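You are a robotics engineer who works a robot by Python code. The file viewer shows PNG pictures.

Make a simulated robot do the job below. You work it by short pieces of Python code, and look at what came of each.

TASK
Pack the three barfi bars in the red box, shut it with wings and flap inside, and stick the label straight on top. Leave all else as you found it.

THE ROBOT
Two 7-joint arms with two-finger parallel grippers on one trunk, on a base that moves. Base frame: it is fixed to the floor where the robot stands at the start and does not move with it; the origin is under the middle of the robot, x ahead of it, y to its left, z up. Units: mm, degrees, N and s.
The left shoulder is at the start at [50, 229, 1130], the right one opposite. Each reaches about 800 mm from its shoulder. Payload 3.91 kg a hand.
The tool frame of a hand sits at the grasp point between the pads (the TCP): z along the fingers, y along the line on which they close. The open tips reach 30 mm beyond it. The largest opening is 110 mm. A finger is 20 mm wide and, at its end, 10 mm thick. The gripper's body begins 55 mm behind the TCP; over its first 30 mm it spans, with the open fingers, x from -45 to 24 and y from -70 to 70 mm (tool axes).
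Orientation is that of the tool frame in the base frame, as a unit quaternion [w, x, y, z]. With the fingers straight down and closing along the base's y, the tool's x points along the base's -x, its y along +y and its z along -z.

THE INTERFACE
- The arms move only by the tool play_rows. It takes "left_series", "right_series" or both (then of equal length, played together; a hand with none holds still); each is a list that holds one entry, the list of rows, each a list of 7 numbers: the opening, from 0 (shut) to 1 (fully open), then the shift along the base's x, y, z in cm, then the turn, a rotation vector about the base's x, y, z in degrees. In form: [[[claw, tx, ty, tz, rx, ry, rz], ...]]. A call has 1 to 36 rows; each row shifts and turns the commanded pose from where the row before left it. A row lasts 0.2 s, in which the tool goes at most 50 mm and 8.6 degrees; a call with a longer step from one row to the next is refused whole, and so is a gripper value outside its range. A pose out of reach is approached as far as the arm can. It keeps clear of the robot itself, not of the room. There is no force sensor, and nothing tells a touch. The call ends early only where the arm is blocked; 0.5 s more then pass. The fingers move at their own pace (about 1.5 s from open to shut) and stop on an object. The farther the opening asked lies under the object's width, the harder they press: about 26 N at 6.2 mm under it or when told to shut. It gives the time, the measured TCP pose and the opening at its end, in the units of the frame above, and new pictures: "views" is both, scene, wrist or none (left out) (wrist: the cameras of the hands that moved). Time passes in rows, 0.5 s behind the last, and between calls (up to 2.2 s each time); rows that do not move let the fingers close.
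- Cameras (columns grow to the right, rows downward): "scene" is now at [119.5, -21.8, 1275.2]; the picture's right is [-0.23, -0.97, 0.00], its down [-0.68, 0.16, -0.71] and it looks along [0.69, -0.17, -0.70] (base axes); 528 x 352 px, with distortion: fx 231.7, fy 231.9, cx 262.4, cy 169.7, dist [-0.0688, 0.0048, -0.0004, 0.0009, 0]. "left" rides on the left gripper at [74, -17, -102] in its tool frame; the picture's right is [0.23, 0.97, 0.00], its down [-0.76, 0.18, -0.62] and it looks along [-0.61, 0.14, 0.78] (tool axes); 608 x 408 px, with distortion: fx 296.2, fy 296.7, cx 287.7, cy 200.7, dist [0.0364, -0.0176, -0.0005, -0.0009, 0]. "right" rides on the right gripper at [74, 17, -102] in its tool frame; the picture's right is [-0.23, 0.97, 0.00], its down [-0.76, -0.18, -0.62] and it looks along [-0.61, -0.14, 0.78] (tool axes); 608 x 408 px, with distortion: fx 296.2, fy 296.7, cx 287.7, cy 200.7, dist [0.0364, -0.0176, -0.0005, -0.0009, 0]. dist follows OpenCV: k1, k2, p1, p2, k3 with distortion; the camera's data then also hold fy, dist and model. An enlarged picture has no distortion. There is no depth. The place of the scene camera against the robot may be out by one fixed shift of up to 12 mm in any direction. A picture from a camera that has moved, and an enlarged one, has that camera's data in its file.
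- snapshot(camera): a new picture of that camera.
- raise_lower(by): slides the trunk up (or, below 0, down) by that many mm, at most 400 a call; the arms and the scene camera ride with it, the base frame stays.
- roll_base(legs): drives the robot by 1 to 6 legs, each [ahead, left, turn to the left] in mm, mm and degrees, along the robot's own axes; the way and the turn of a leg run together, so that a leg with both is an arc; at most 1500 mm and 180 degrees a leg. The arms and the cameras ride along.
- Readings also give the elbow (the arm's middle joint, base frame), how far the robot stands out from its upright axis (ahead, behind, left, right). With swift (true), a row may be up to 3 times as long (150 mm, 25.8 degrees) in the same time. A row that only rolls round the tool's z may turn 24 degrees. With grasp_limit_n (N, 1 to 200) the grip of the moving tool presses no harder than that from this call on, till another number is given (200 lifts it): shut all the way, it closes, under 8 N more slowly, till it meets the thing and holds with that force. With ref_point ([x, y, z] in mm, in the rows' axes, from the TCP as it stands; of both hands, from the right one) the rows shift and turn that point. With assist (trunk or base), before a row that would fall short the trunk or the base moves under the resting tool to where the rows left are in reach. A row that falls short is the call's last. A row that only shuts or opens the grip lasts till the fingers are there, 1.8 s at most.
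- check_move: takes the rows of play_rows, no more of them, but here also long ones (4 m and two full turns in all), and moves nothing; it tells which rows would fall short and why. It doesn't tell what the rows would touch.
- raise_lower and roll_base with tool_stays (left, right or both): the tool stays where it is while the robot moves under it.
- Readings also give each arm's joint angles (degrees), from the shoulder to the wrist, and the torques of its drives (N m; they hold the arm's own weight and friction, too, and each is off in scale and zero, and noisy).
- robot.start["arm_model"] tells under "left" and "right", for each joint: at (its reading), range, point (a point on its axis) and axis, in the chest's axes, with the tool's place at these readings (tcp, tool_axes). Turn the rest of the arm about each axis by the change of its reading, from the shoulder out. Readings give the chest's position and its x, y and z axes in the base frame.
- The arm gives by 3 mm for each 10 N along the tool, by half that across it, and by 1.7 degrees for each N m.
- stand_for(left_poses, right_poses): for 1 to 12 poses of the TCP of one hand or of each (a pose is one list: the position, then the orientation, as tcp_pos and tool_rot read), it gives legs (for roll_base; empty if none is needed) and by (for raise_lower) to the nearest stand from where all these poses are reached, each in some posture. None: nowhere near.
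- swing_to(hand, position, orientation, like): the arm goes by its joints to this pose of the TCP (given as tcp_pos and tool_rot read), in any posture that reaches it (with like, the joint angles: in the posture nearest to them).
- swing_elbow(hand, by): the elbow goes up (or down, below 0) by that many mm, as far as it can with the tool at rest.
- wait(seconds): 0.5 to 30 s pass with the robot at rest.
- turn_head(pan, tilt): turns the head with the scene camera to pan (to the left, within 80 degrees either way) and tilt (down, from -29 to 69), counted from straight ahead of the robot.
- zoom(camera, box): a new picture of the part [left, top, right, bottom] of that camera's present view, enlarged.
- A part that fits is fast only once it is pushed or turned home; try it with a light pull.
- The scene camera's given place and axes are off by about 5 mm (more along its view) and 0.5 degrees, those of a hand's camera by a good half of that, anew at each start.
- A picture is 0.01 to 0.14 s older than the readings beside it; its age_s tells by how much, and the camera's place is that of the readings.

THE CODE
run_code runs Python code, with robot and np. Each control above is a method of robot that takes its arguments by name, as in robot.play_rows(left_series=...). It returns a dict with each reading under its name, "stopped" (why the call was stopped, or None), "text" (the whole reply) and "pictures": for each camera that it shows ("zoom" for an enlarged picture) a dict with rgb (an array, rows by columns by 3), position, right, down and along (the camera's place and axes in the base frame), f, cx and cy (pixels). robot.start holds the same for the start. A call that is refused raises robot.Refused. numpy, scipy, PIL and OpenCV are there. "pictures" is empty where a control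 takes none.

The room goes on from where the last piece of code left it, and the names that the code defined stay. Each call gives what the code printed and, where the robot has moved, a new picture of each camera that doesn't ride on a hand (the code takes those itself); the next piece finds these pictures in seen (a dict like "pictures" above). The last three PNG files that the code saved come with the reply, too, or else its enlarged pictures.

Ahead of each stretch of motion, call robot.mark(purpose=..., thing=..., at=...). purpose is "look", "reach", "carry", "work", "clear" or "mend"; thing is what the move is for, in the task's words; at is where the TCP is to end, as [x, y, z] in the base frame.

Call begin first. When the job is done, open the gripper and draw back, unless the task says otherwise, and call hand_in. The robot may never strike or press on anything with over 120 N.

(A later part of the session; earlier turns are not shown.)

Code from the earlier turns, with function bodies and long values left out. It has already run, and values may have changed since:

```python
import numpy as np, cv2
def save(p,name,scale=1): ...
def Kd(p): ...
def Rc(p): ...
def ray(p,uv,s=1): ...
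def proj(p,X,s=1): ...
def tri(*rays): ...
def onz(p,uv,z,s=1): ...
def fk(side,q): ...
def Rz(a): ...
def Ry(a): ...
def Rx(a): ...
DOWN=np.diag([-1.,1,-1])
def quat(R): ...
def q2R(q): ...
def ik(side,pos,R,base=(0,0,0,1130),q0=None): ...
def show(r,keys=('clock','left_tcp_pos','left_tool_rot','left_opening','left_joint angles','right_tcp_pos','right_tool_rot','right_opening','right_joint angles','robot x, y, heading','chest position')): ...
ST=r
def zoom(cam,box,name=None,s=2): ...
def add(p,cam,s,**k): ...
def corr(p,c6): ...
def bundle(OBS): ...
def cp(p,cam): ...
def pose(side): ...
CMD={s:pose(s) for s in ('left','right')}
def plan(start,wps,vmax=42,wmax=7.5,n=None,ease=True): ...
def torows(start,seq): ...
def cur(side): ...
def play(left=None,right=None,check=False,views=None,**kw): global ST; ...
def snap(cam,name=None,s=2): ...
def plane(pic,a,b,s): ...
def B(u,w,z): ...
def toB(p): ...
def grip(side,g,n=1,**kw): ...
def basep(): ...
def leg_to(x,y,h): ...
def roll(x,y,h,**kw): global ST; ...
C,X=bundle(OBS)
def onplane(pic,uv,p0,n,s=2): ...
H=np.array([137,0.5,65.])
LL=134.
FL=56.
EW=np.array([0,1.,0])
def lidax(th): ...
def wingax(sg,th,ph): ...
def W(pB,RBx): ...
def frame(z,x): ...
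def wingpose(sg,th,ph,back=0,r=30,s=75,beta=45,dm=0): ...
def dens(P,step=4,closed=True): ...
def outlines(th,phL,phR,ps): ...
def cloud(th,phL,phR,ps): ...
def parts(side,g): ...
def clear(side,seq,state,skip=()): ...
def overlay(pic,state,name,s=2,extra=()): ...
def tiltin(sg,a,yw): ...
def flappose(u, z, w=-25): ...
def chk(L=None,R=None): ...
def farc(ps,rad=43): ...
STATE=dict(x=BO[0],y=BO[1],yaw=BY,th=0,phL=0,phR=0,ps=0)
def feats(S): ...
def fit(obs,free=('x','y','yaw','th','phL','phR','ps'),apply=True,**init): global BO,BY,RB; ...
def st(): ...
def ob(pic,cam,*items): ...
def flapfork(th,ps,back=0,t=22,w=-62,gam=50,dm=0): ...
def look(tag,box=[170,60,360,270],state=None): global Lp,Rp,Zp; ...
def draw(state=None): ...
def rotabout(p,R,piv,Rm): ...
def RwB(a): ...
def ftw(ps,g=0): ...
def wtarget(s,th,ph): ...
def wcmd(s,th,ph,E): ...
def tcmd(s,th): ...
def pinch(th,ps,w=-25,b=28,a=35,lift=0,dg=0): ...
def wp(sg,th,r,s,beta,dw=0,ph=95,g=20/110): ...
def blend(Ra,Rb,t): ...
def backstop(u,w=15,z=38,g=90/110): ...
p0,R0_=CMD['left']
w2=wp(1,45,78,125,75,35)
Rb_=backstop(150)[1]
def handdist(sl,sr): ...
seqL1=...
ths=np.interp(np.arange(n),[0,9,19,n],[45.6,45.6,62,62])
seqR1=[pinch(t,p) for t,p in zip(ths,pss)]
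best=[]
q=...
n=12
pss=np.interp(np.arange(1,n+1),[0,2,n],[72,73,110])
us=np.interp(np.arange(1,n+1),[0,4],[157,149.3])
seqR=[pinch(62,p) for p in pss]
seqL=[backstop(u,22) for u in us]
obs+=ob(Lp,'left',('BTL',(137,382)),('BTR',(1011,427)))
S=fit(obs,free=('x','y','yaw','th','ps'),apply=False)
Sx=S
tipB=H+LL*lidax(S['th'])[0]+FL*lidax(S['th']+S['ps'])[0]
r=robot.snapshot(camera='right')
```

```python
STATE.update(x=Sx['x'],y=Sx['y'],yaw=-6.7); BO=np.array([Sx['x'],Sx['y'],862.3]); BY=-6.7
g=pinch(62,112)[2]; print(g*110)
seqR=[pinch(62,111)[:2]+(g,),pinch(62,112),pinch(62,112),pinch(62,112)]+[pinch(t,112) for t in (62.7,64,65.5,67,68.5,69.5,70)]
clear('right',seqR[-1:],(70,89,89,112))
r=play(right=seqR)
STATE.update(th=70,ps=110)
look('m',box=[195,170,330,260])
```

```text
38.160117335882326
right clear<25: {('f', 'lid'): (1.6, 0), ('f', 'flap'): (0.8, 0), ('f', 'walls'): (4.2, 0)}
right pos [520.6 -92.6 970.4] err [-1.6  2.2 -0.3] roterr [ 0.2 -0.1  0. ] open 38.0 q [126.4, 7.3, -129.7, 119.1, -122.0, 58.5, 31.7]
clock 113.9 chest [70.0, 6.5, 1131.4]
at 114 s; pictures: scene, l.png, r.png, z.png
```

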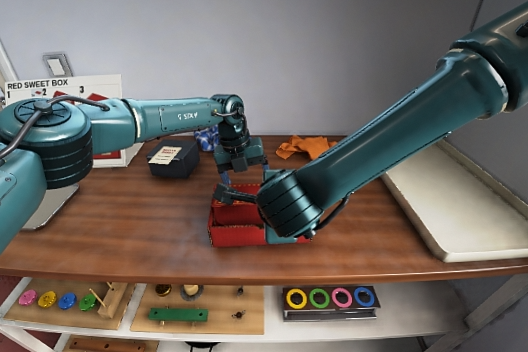

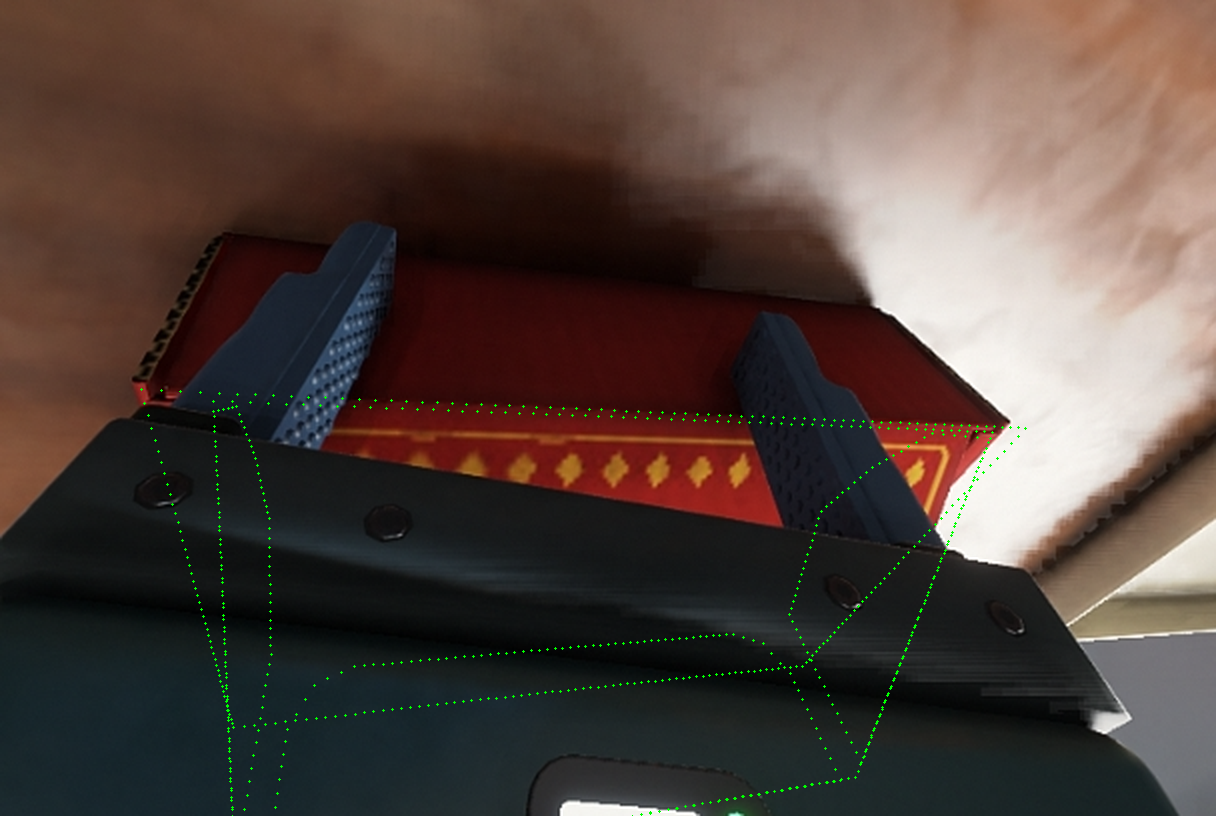

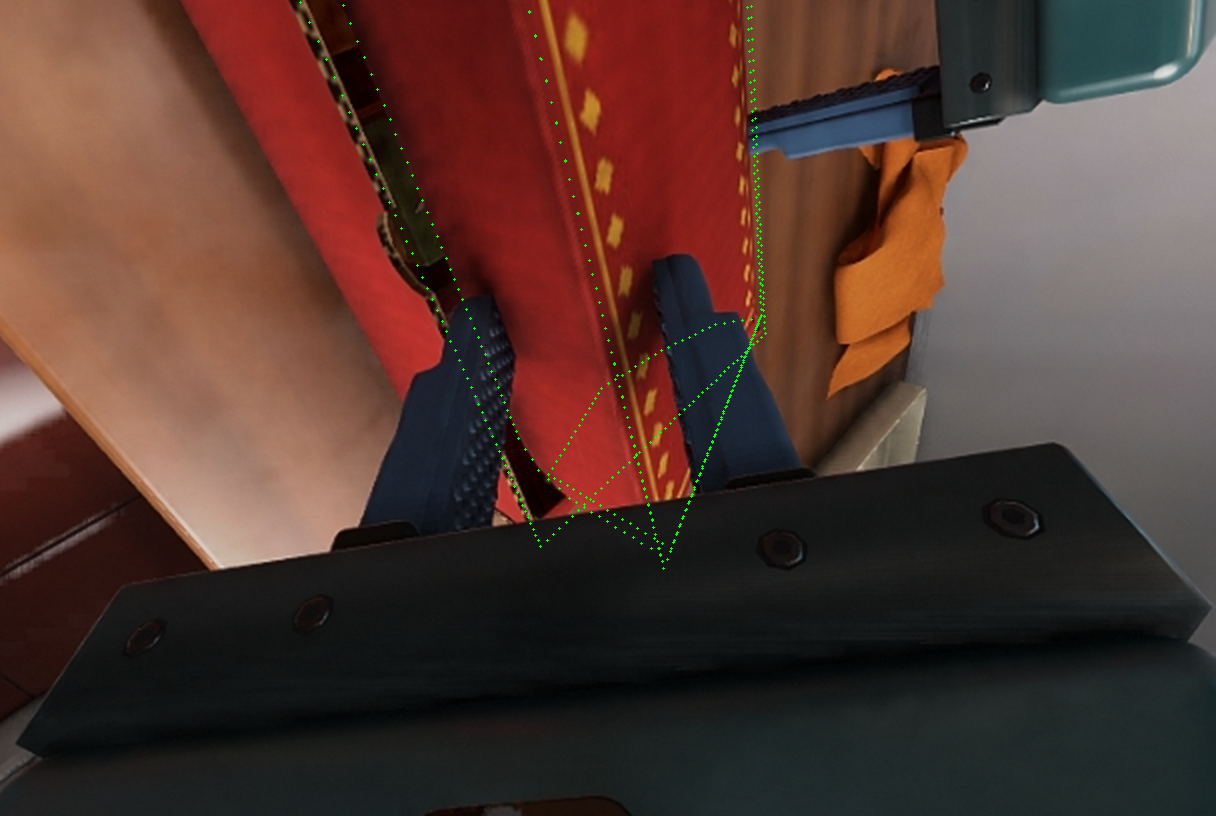

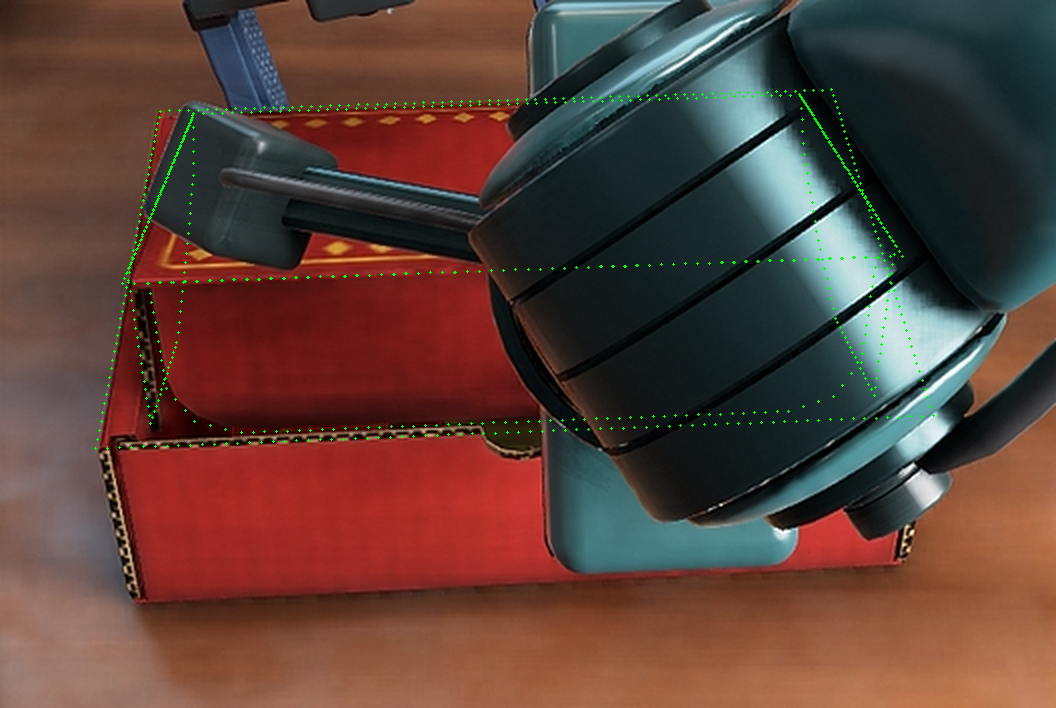

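```python
def lidpress(th,al,g,b=28,w=-25,dz=0):
    es,en=lidax(th); P1=H+(LL-b)*es-1.5*en; P1[1]=w; P1[2]+=dz
    a=np.radians(al); y=np.array([np.cos(a),0,np.sin(a)]); z=np.array([np.sin(a),0,-np.cos(a)])
    return W(P1-y*g/2-27*z,frame(z,EW))+(g/110,)
zb=Rz(-BY)@CMD['right'][1][:,2]; a0=np.degrees(np.arctan2(zb[0],-zb[2])); print(a0,lidpress(70,a0,38.16)[0]-CMD['right'][0])
robot.mark(purpose="work", thing="lid of the red box", at=lidpress(91,15,46)[0].round().tolist())
seqR=[lidpress(70,a0-4,38.16),lidpress(70.3,a0-11,38.16),lidpress(70.8,a0-18,46),lidpress(71.5,a0-24,46),lidpress(73,16,46)]+[lidpress(t,15,46) for t in (75.5,78,80.5,83,85,87,88.5,89.5,90)]
clear('right',seqR[2:],lambda i:([70.8,71.5,73,75.5,78,80.5,83,85,87,88.5,89.5,90][i],89,89,np.interp(i,[0,11],[101,90])))
handdist([cur('left')]*len(seqR),seqR)
r=play(right=seqR)
STATE.update(th=90,ps=90)
look('n',box=[195,170,330,260])
```

```text
44.74729099462513 [ 0. -0.  0.]
right clear<25: {('f', 'lid'): (1.0, 9), ('f', 'flap'): (9.4, 0), ('f', 'walls'): (10.8, 6)}
hands (np.float64(44.3), 4, 'wrist', 'body')
right pos [517.5 -92.9 949.8] err [-1.1  1.5  0.9] roterr [ 0.2 -0.1 -0.1] open 45.7 q [120.3, 11.4, -124.5, 102.4, -79.9, 55.9, -9.7]
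clock 117.0 chest [70.2, 7.3, 1130.6]
at 117 s; pictures: scene, l.png, r.png, z.png
```

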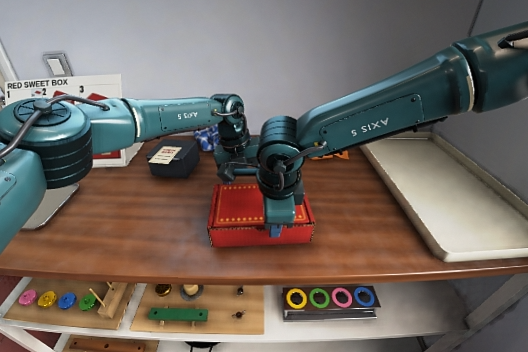

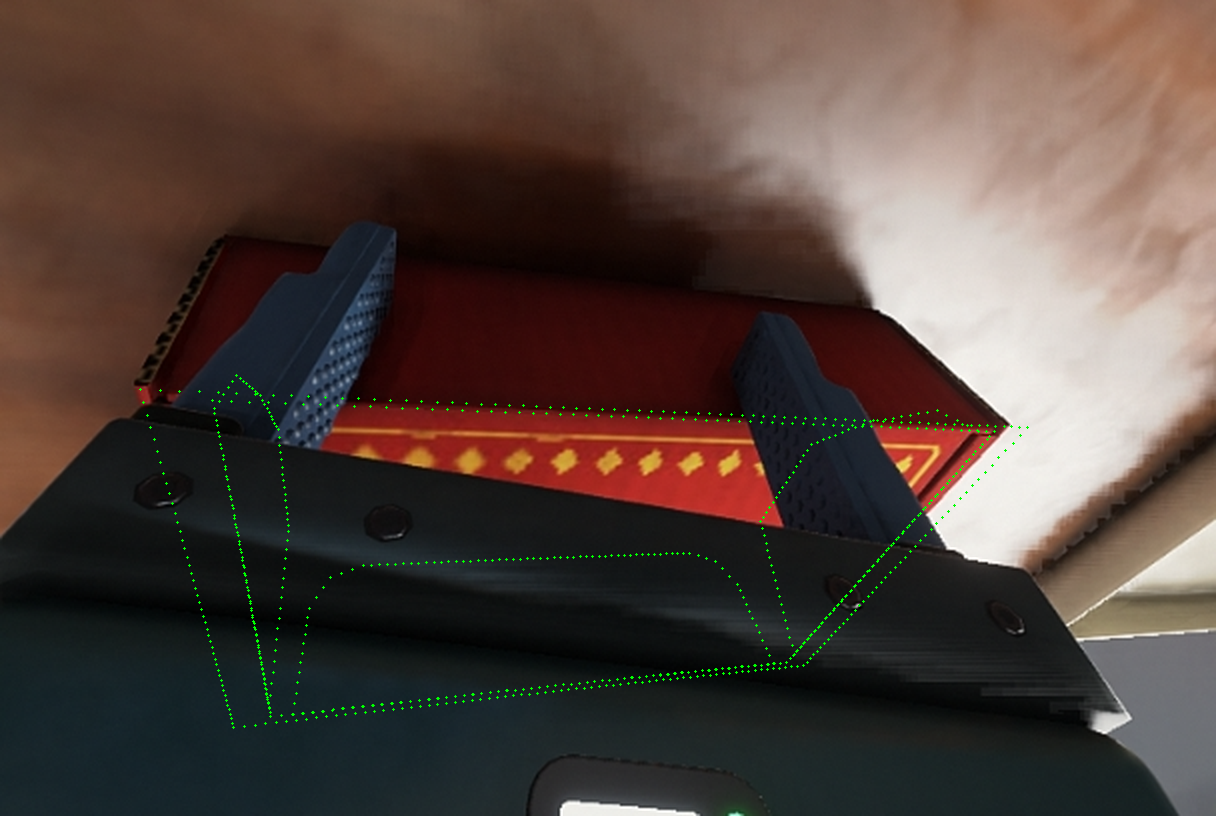

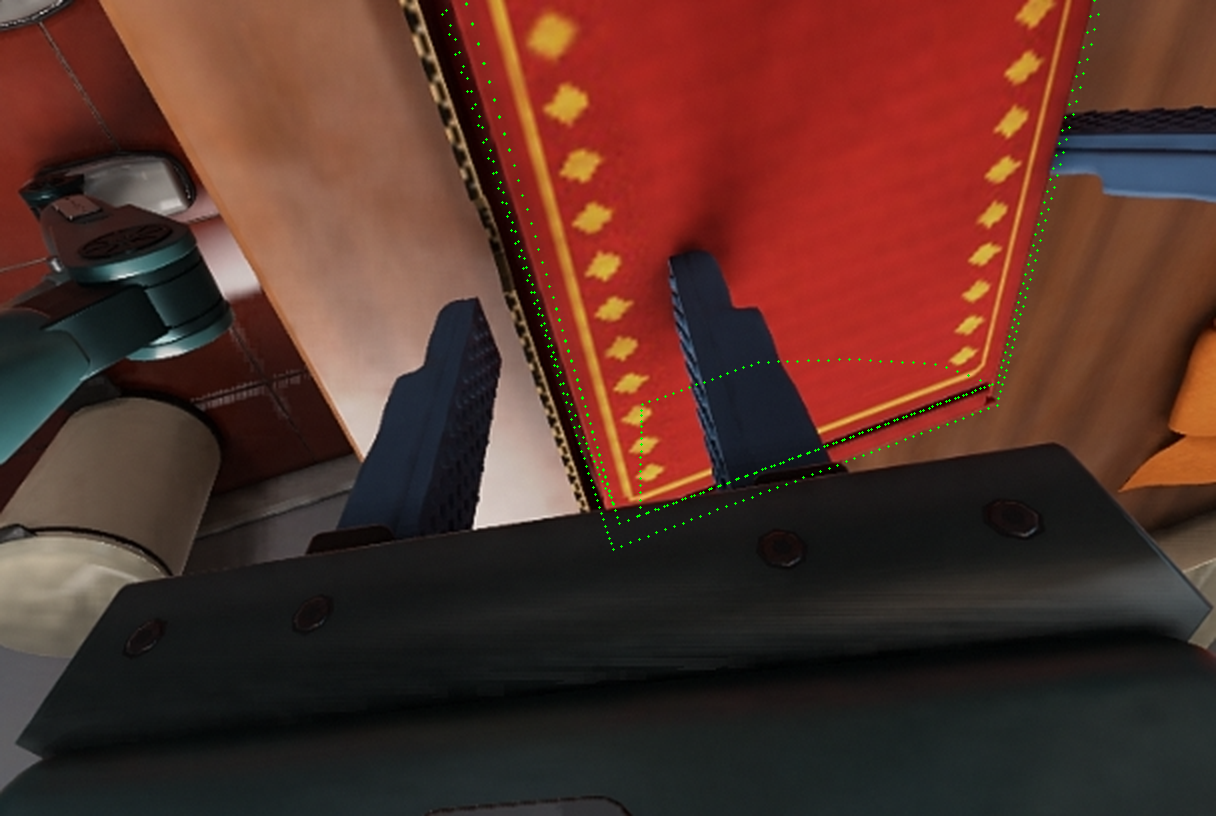

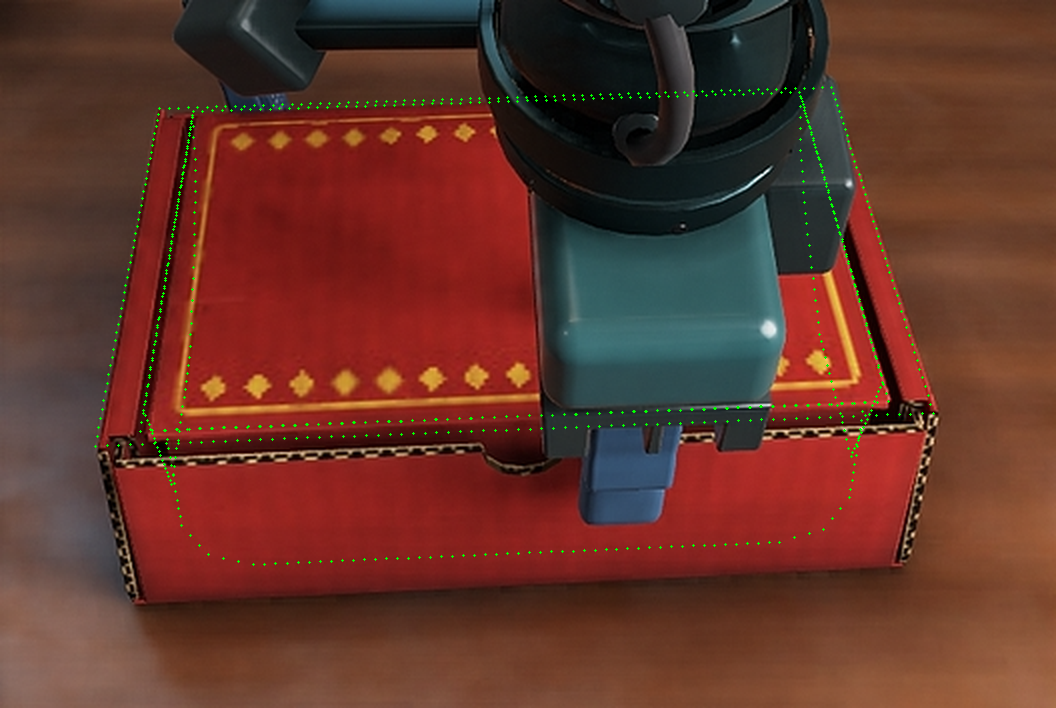

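```python
Za=zoom('scene',[200,205,250,255],'za.png'); Zb=zoom('scene',[280,200,325,250],'zb.png'); Zc=zoom('right',[170,0,360,265],'zc.png')
pic=cp(Zp,'scene')
print([toB(onz(pic,u,862.3+65,2)) for u in [(120,464),(480,449),(700,438),(920,429)]])
print([toB(onz(cp(Rp,'right'),u,862.3+65,2)) for u in [(415,10),(480,205),(580,500)]])
print('lid edge',[toB(onz(cp(Rp,'right'),u,862.3+66,2)) for u in [(452,10),(520,230),(600,490)]])
```

```text
[array([ -7.8, 102.7,  65. ]), array([-7.7, 10.6, 65. ]), array([ -6.9, -46.6,  65. ]), array([  -6.9, -104.2,   65. ])]
[array([-5.7, 44.7, 65. ]), array([-6. , 10.5, 65. ]), array([ -6.5, -81.9,  65. ])]
lid edge [array([ 0.3, 43.2, 66. ]), array([ 0.3,  3.2, 66. ]), array([  0.2, -79.9,  66. ])]
at 117 s; pictures: za.png, zb.png, zc.png
```

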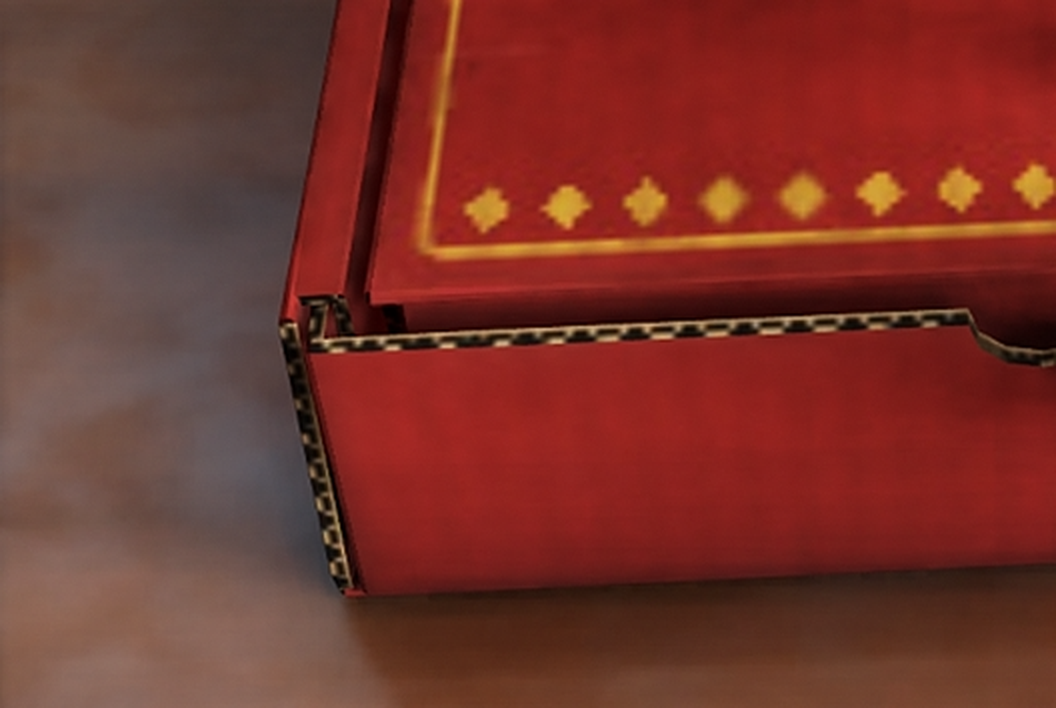

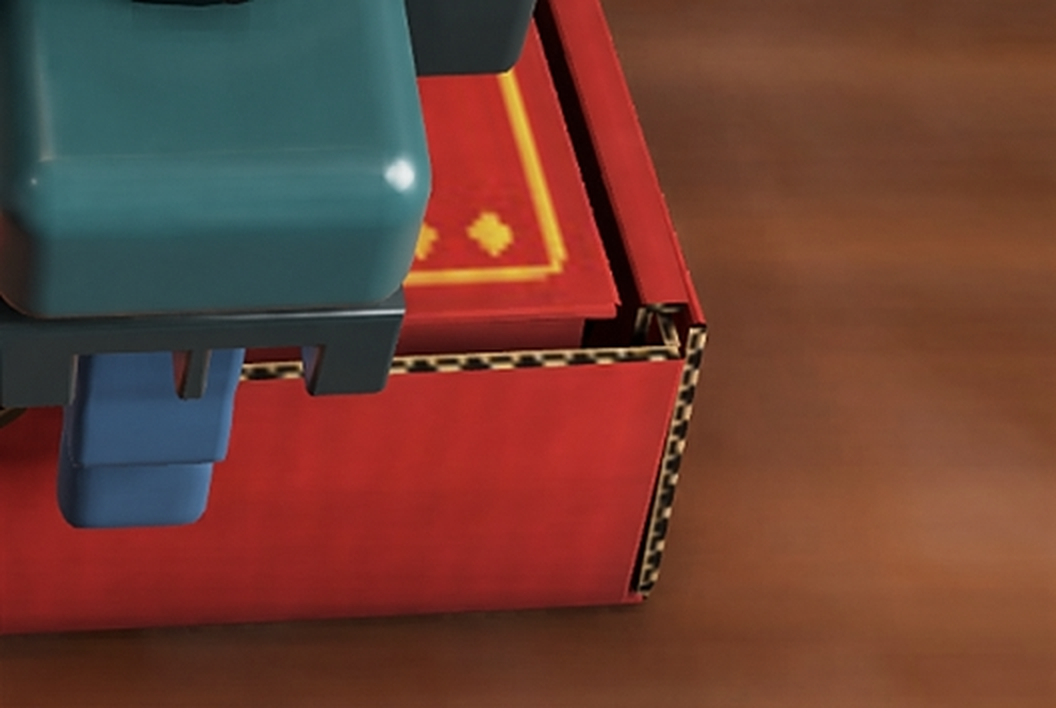

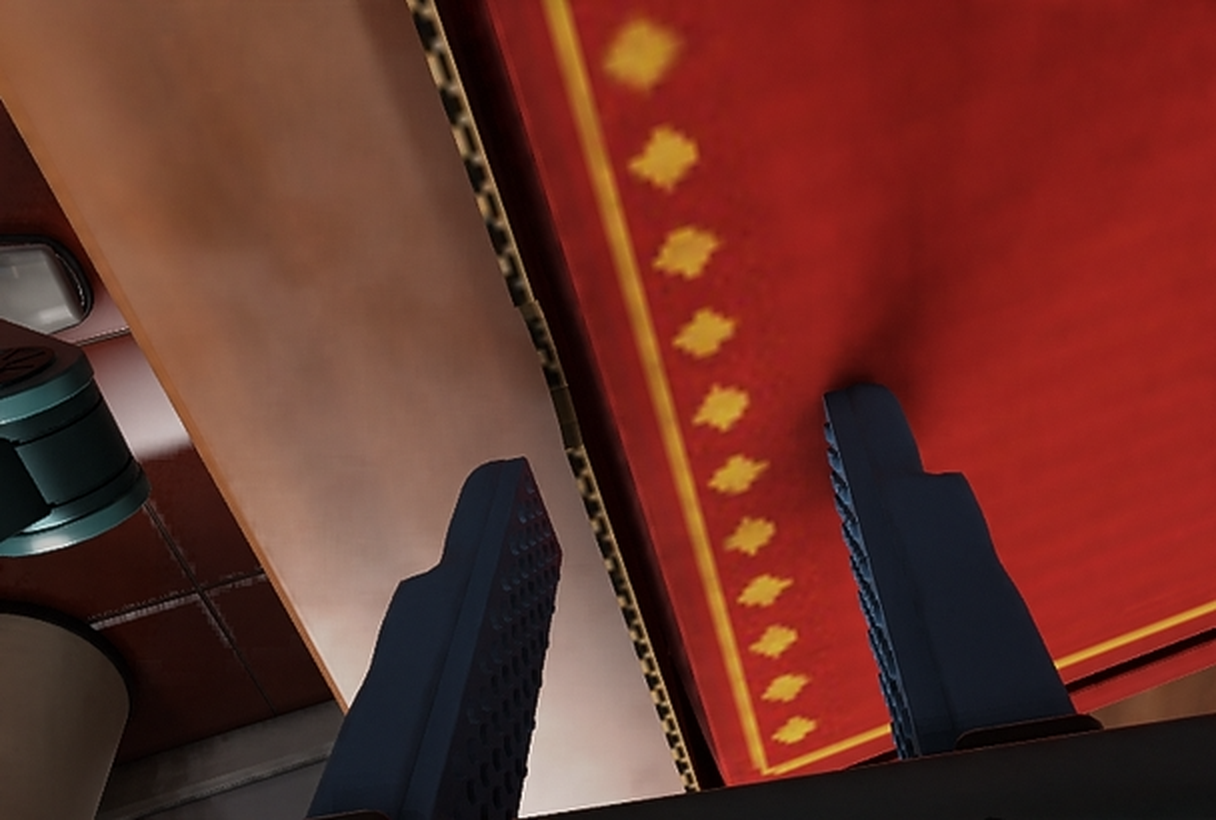

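```python
robot.mark(purpose="work", thing="lid and front wall of the red box", at=lidpress(90,15,32,dz=-3)[0].round().tolist())
seqR=[lidpress(90,15,46,dz=-1.5),lidpress(90,15,46,dz=-3),lidpress(90,15,42,dz=-3),lidpress(90,15,38.5,dz=-3),lidpress(90,15,35,dz=-3),lidpress(90,15,31.5,dz=-3),lidpress(90,15,31.5,dz=-3)]
r=play(right=seqR); print(r['right_joint torques'],r['left_tcp_pos'])
Za=zoom('scene',[195,170,330,260],'za.png'); Zb=zoom('scene',[200,205,250,255],'zb.png'); Zc=zoom('right',[170,0,360,265],'zc.png')
```

```text
right pos [523.3 -92.9 945.9] err [-2.3  2.3 -1.9] roterr [0.1 0.1 0.2] open 32.6 q [119.6, 11.2, -124.4, 101.2, -79.7, 56.1, -10.7]
clock 118.5 chest [70.0, 7.4, 1130.7]
[8.03, 2.6, 3.22, -2.46, -0.98, -0.36, -0.23] [672.6, -57.3, 928.7]
at 119 s; pictures: scene, za.png, zb.png, zc.png
```

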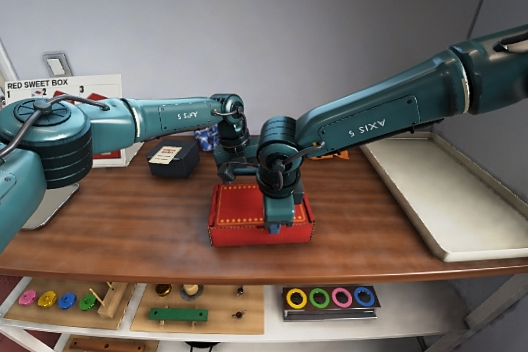

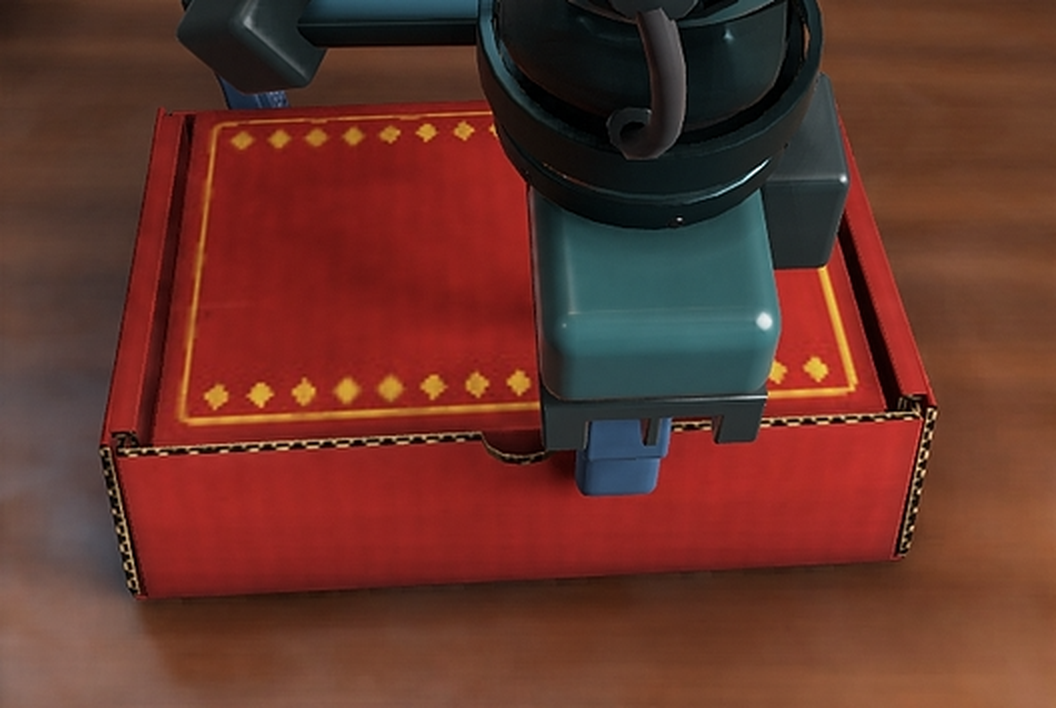

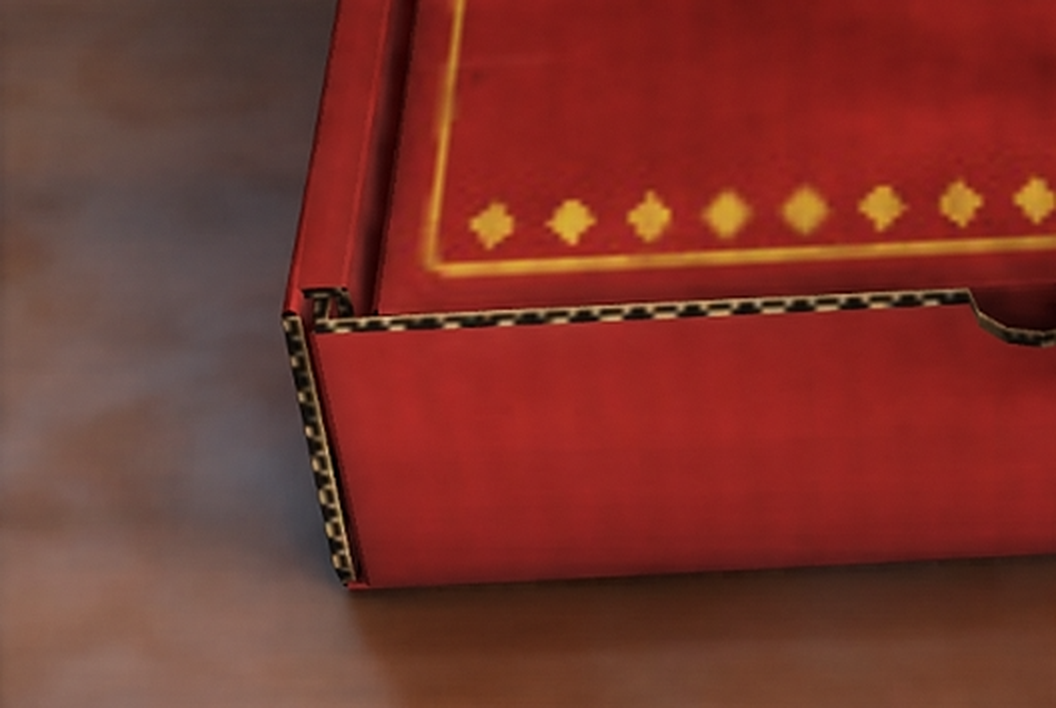

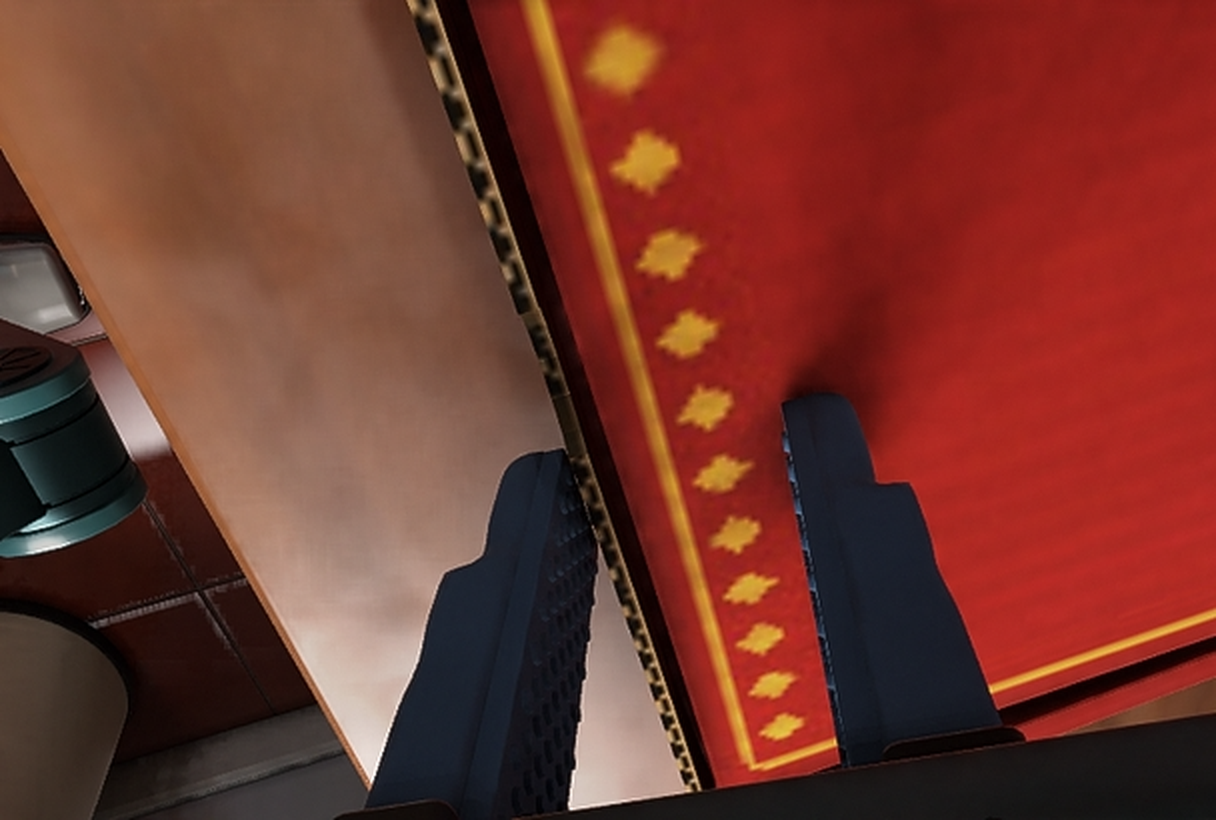

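```python
seqR=[lidpress(90,15,27.5,dz=-2.5)]*3
r=play(right=seqR); print(r['right_joint torques'],r['left_tcp_pos'],r['left_joint torques'])
Za=zoom('scene',[195,170,330,260],'za.png'); Zb=zoom('scene',[200,205,250,255],'zb.png'); Zc=zoom('right',[170,0,360,265],'zc.png')
```

```text
right pos [525.  -92.9 947.9] err [-2.5  2.5 -0.9] roterr [0.1 0.7 0.2] open 29.6 q [119.3, 11.3, -124.2, 100.3, -78.9, 56.6, -12.0]
clock 119.2 chest [70.3, 7.3, 1130.6]
[8.51, 3.47, 3.96, -2.92, -1.37, -0.58, -0.12] [674.1, -58.1, 927.3] [14.7, -1.11, 3.68, -0.6, 0.78, 0.46, -0.13]
at 119 s; pictures: scene, za.png, zb.png, zc.png
```

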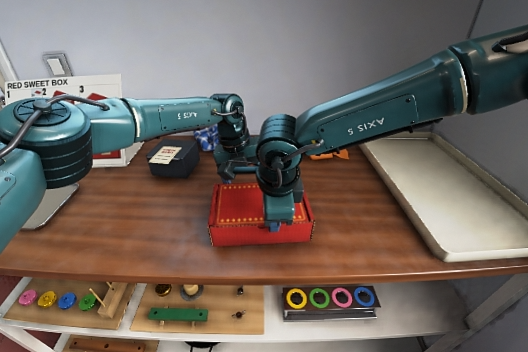

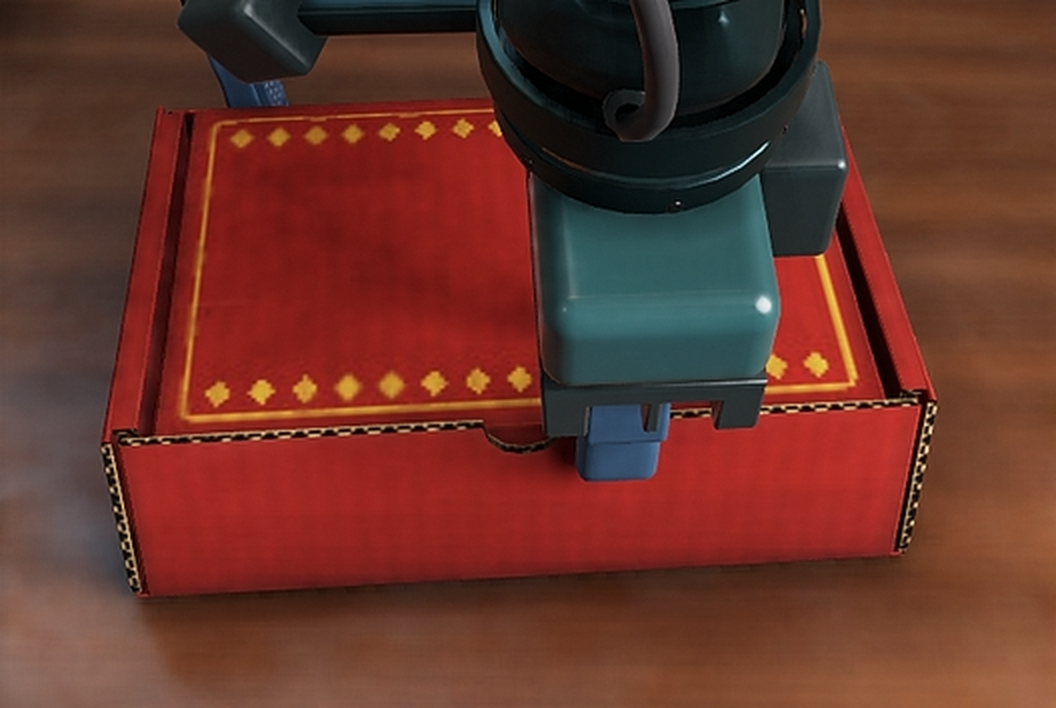

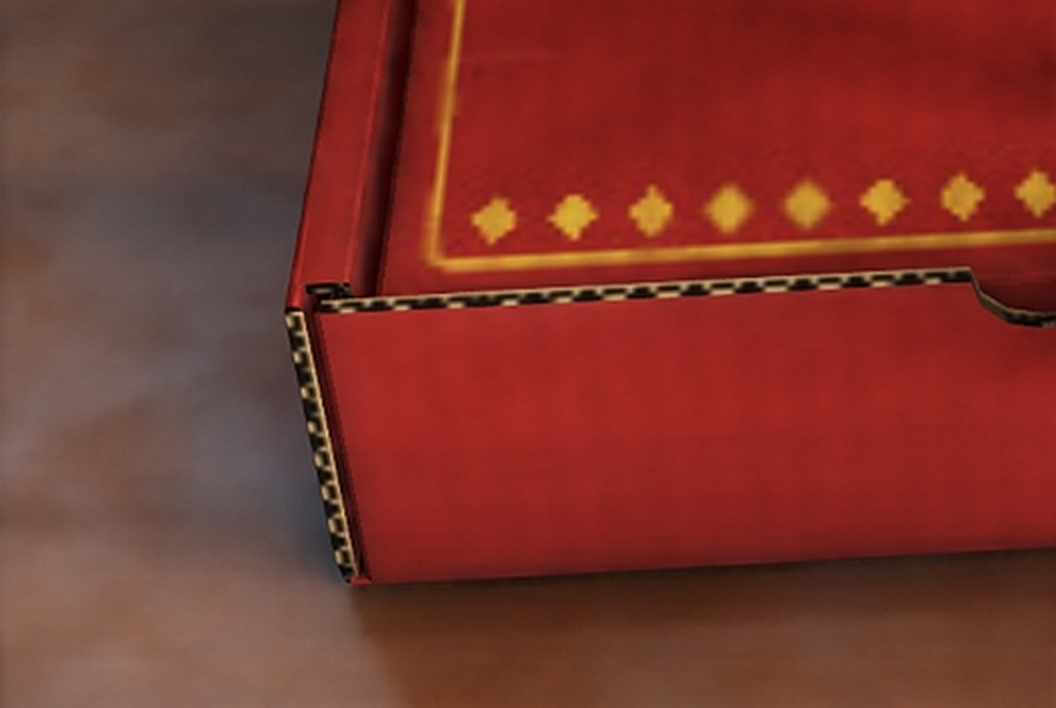

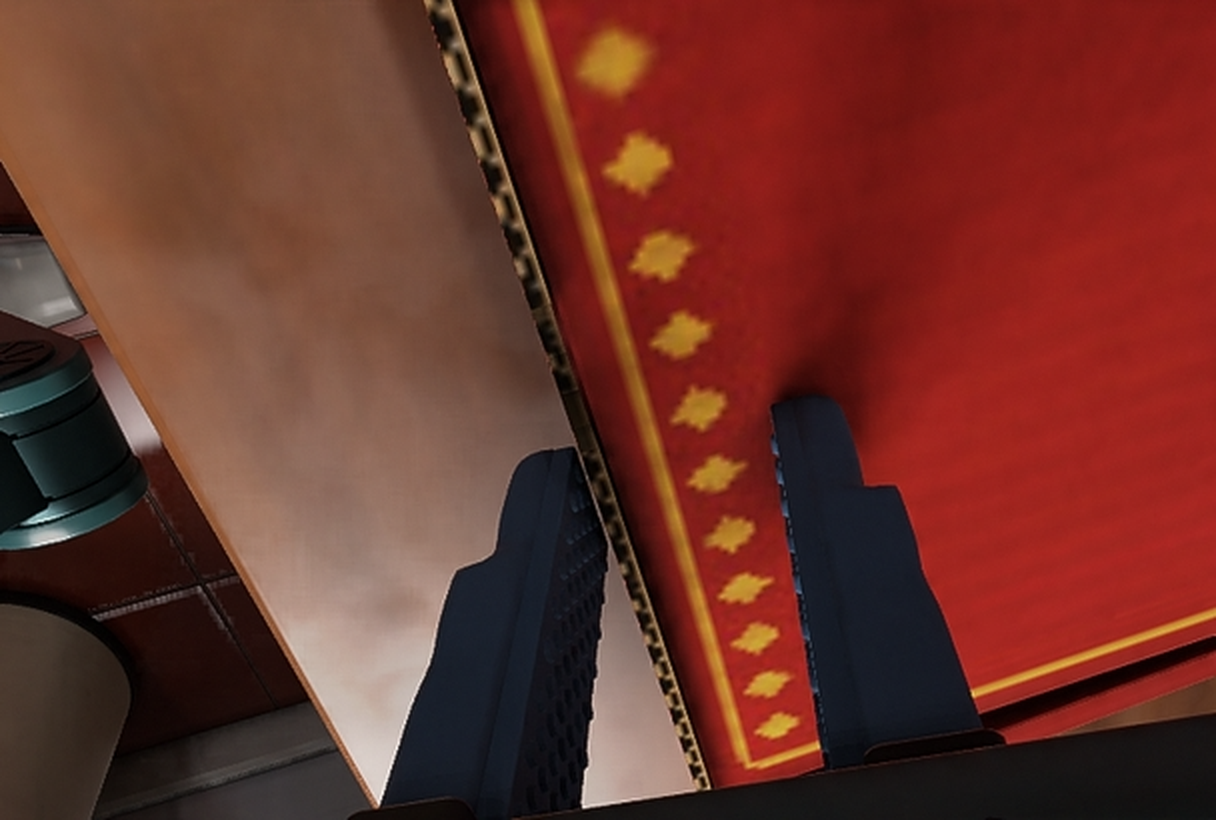

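```python
robot.mark(purpose="clear", thing="lid of the red box", at=lidpress(90,15,44,dz=15)[0].round().tolist())
seqR=[lidpress(90,15,35,dz=-2),lidpress(90,15,44,dz=-1),lidpress(90,15,44,dz=2),lidpress(90,15,44,dz=6),lidpress(90,15,44,dz=11),lidpress(90,15,44,dz=15)]
r=play(right=seqR)
Za=zoom('scene',[195,170,330,260],'za.png'); Zb=zoom('scene',[200,205,250,255],'zb.png'); Zc=zoom('right',[170,0,360,265],'zc.png')
```

```text
right pos [520.2 -92.5 963.4] err [ 0.6  2.  -0.8] roterr [-0.   0.1  0.2] open 44.5 q [122.0, 11.5, -123.9, 101.8, -77.2, 57.0, -11.9]
clock 120.7 chest [70.4, 7.3, 1130.8]
at 121 s; pictures: scene, za.png, zb.png, zc.png
```

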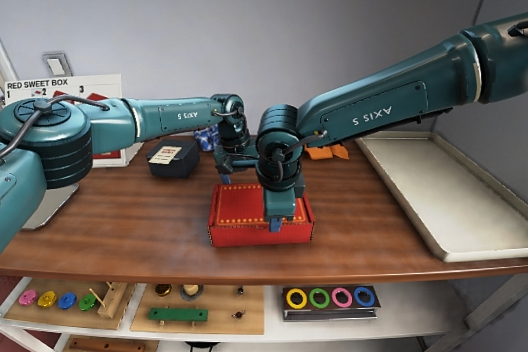

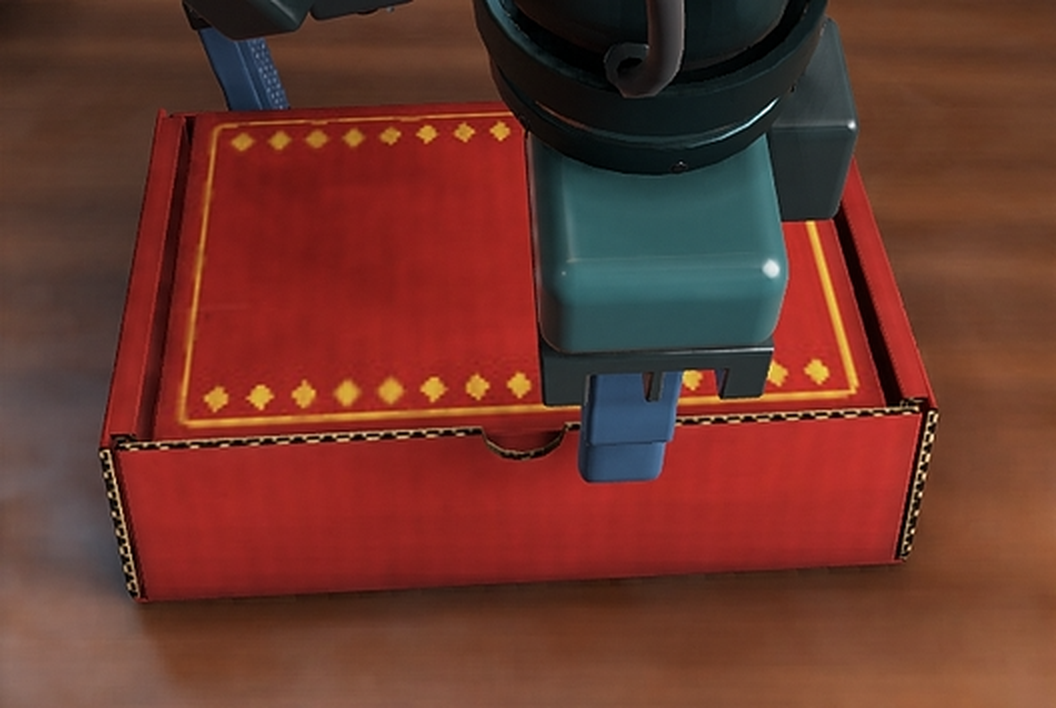

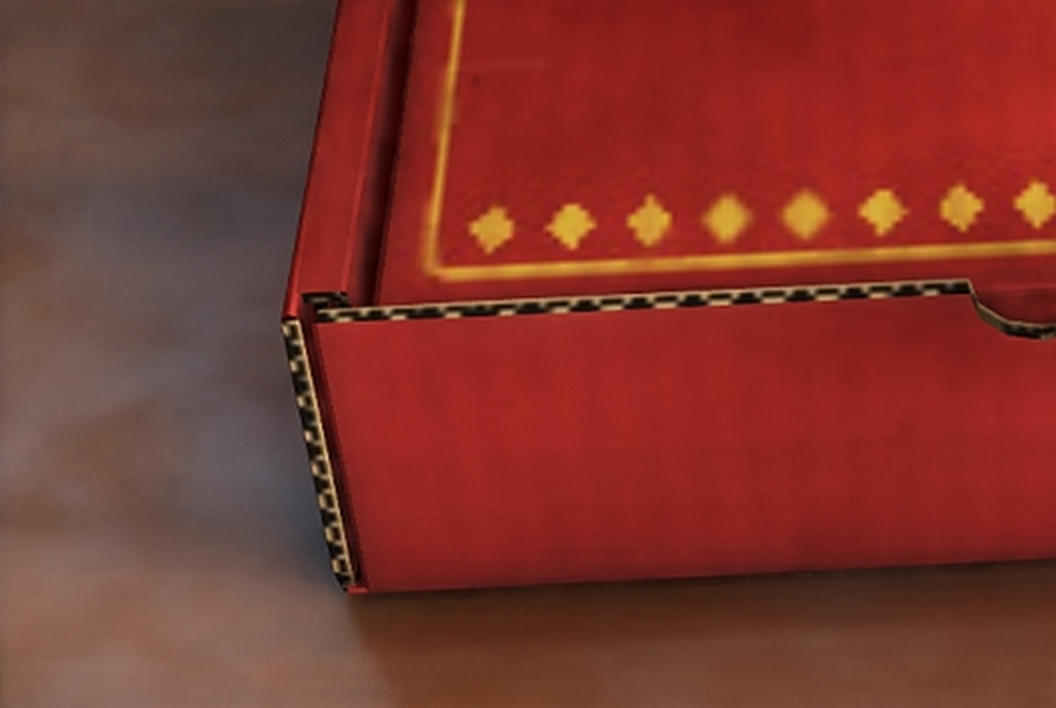

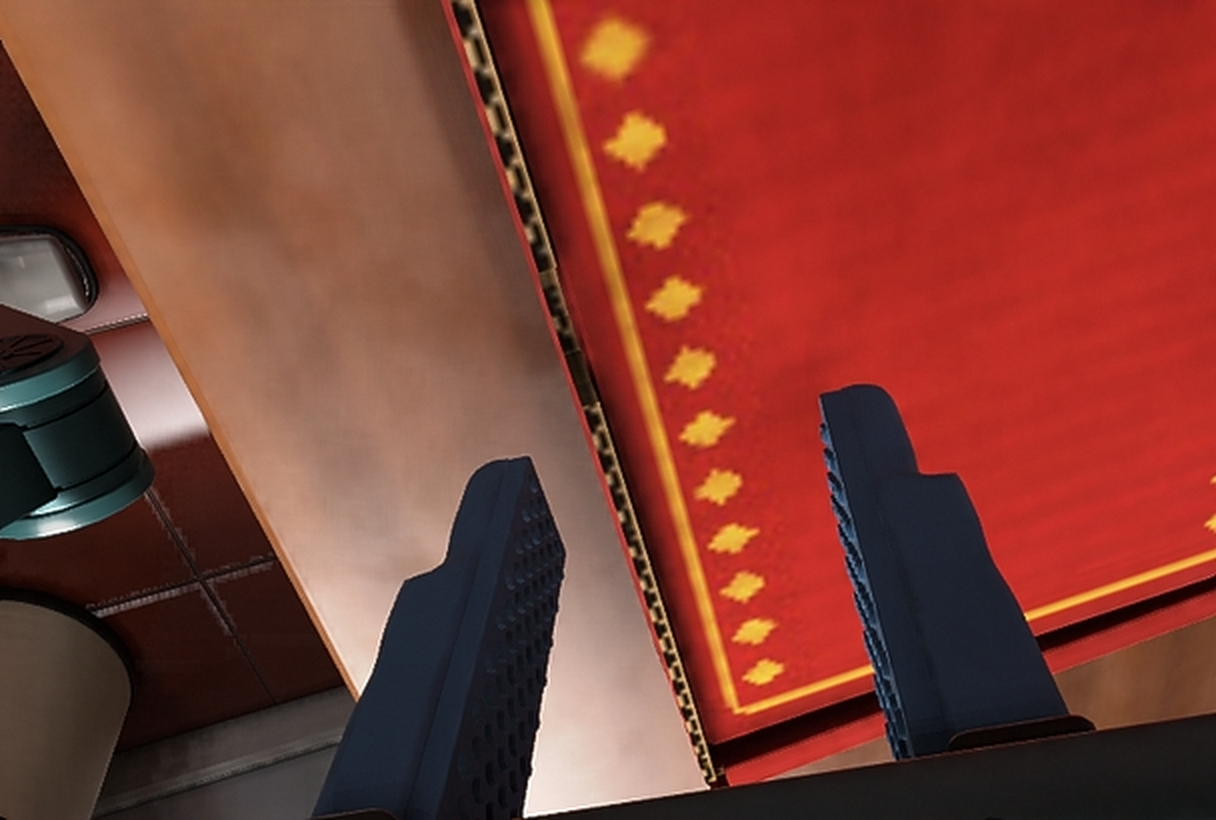

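```python
Hm=cv2.getPerspectiveTransform(np.float32([(677,253),(977,286),(948,484),(653,445)]),np.float32([(139,109),(139,-109),(-1.5,-109),(-1.5,109)]))
lc=cv2.perspectiveTransform(np.float32([[(805,303),(888,311),(870,438),(790,428)]]),Hm)[0]; print(lc,lc.mean(0))
lab=np.array([X['lab%d'%i] for i in range(4)]); dl=lab[1]+lab[2]-lab[0]-lab[3]; LY=np.degrees(np.arctan2(dl[1],dl[0])); LN=(lab[0]+lab[3])/2; print(LY,LN,np.linalg.norm(lab-np.roll(lab,1,0),axis=1))
def hor(yaw,pitch): return Rz(yaw)@Ry(pitch)@frame([1,0,0],[0,-1,0])
def labpose(eng,g,dz=0,pitch=0):
    R=hor(LY,pitch); return (LN+Rz(LY)@np.array([eng,0,dz])-27*R[:,2],R,g/110)
p0,R0_=CMD['left']
Rm=Rz(-18)@Ry(-35)@Rz(100)@DOWN
wl=[backstop(160,22,50),backstop(165,60,120)+(1.2,),(B(150,190,175),blend(R0_,Rm,0.7),0.5),(B(135,250,135),blend(Rm,hor(LY,0),0.5),0.3),labpose(-45,28,14,6),labpose(-25,28,0,0)+(2,)]
seqL=plan(cur('left'),wl,vmax=35)
clear('left',seqL,(91.5,89,89,88))
c=play(left=seqL,check=True)
q=np.array(ST['left_joint angles'])
for p,R,g in seqL[::2]+[seqL[-1]]:
    q,e,er,pts=ik('left',p,R,basep(),q0=q); print(toB(p),q.round(),round(e,1),toB(pts[3]))
```

```text
[[113.74  10.72]
 [114.76 -49.29]
 [ 23.86 -49.17]
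 [ 23.68   9.4 ]] [ 69.01 -19.58]
-18.067217090813365 [779.6  180.41 936.33] [60.12 89.33 60.02 89.99]
left clear<25: {('f', 'lid'): (9.6, 0), ('f', 'wingL'): (16.6, 0), ('f', 'walls'): (7.6, 0), ('body', 'table'): (4.0, 24), ('body2', 'table'): (4.0, 24)}
25 rows; every row is in reach
[156.8  27.2  71.3] [  98.    5. -113.   45.  -59.   73.   37.] 0.0 [-83.8 241.5 301.7]
[165.7  46.6 125.2] [ 102.    6. -112.   42.  -57.   79.   35.] 0.0 [-87.2 248.2 325.7]
[163.5  78.3 152. ] [ 106.   12. -112.   49.  -59.   80.   30.] 0.0 [-93.  276.7 346.4]
[160.1 107.2 162.1] [ 110.   17. -113.   59.  -65.   77.   20.] 0.0 [-101.9  306.4  362.3]
[156.6 136.2 169.2] [ 113.   23. -114.   68.  -71.   74.   10.] 0.0 [-113.8  337.4  373.7]
[153.3 163.7 173.5] [ 115.   29. -115.   77.  -77.   70.   -0.] 0.0 [-128.1  368.6  380. ]
[150.2 188.2 175. ] [ 117.   35. -117.   85.  -84.   65.  -11.] 0.0 [-144.2  398.5  380.9]
[146.2 208.  170.6] [ 119.   42. -120.   97. -100.   57.   -9.] 0.0 [-165.2  431.5  376.9]
[140.7 225.  157.9] [ 117.   50. -122.  107. -122.   50.   -5.] 0.0 [-184.9  463.   356.9]
[135.9 243.6 140.5] [ 111.   58. -121.  113. -148.   44.   -1.] 0.0 [-206.8  492.6  322.6]
[142.2 274.7 114.3] [  25.   49.  -25.  112. -162.   44.  -49.] 0.0 [-274.7  470.9   85.2]
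[164.9 292.8  84.2] [  14.   33.  -10.  101. -162.   23.  -73.] 0.0 [-300.1  410.5   19.4]
[177.9 288.6  74. ] [  15.   29.  -10.   96. -162.   16.  -77.] 0.0 [-294.6  392.4   10.6]
[177.9 288.6  74. ] [  15.   29.  -10.   96. -162.   16.  -77.] 0.0 [-294.6  392.4   10.6]
at 121 s; pictures: scene
```

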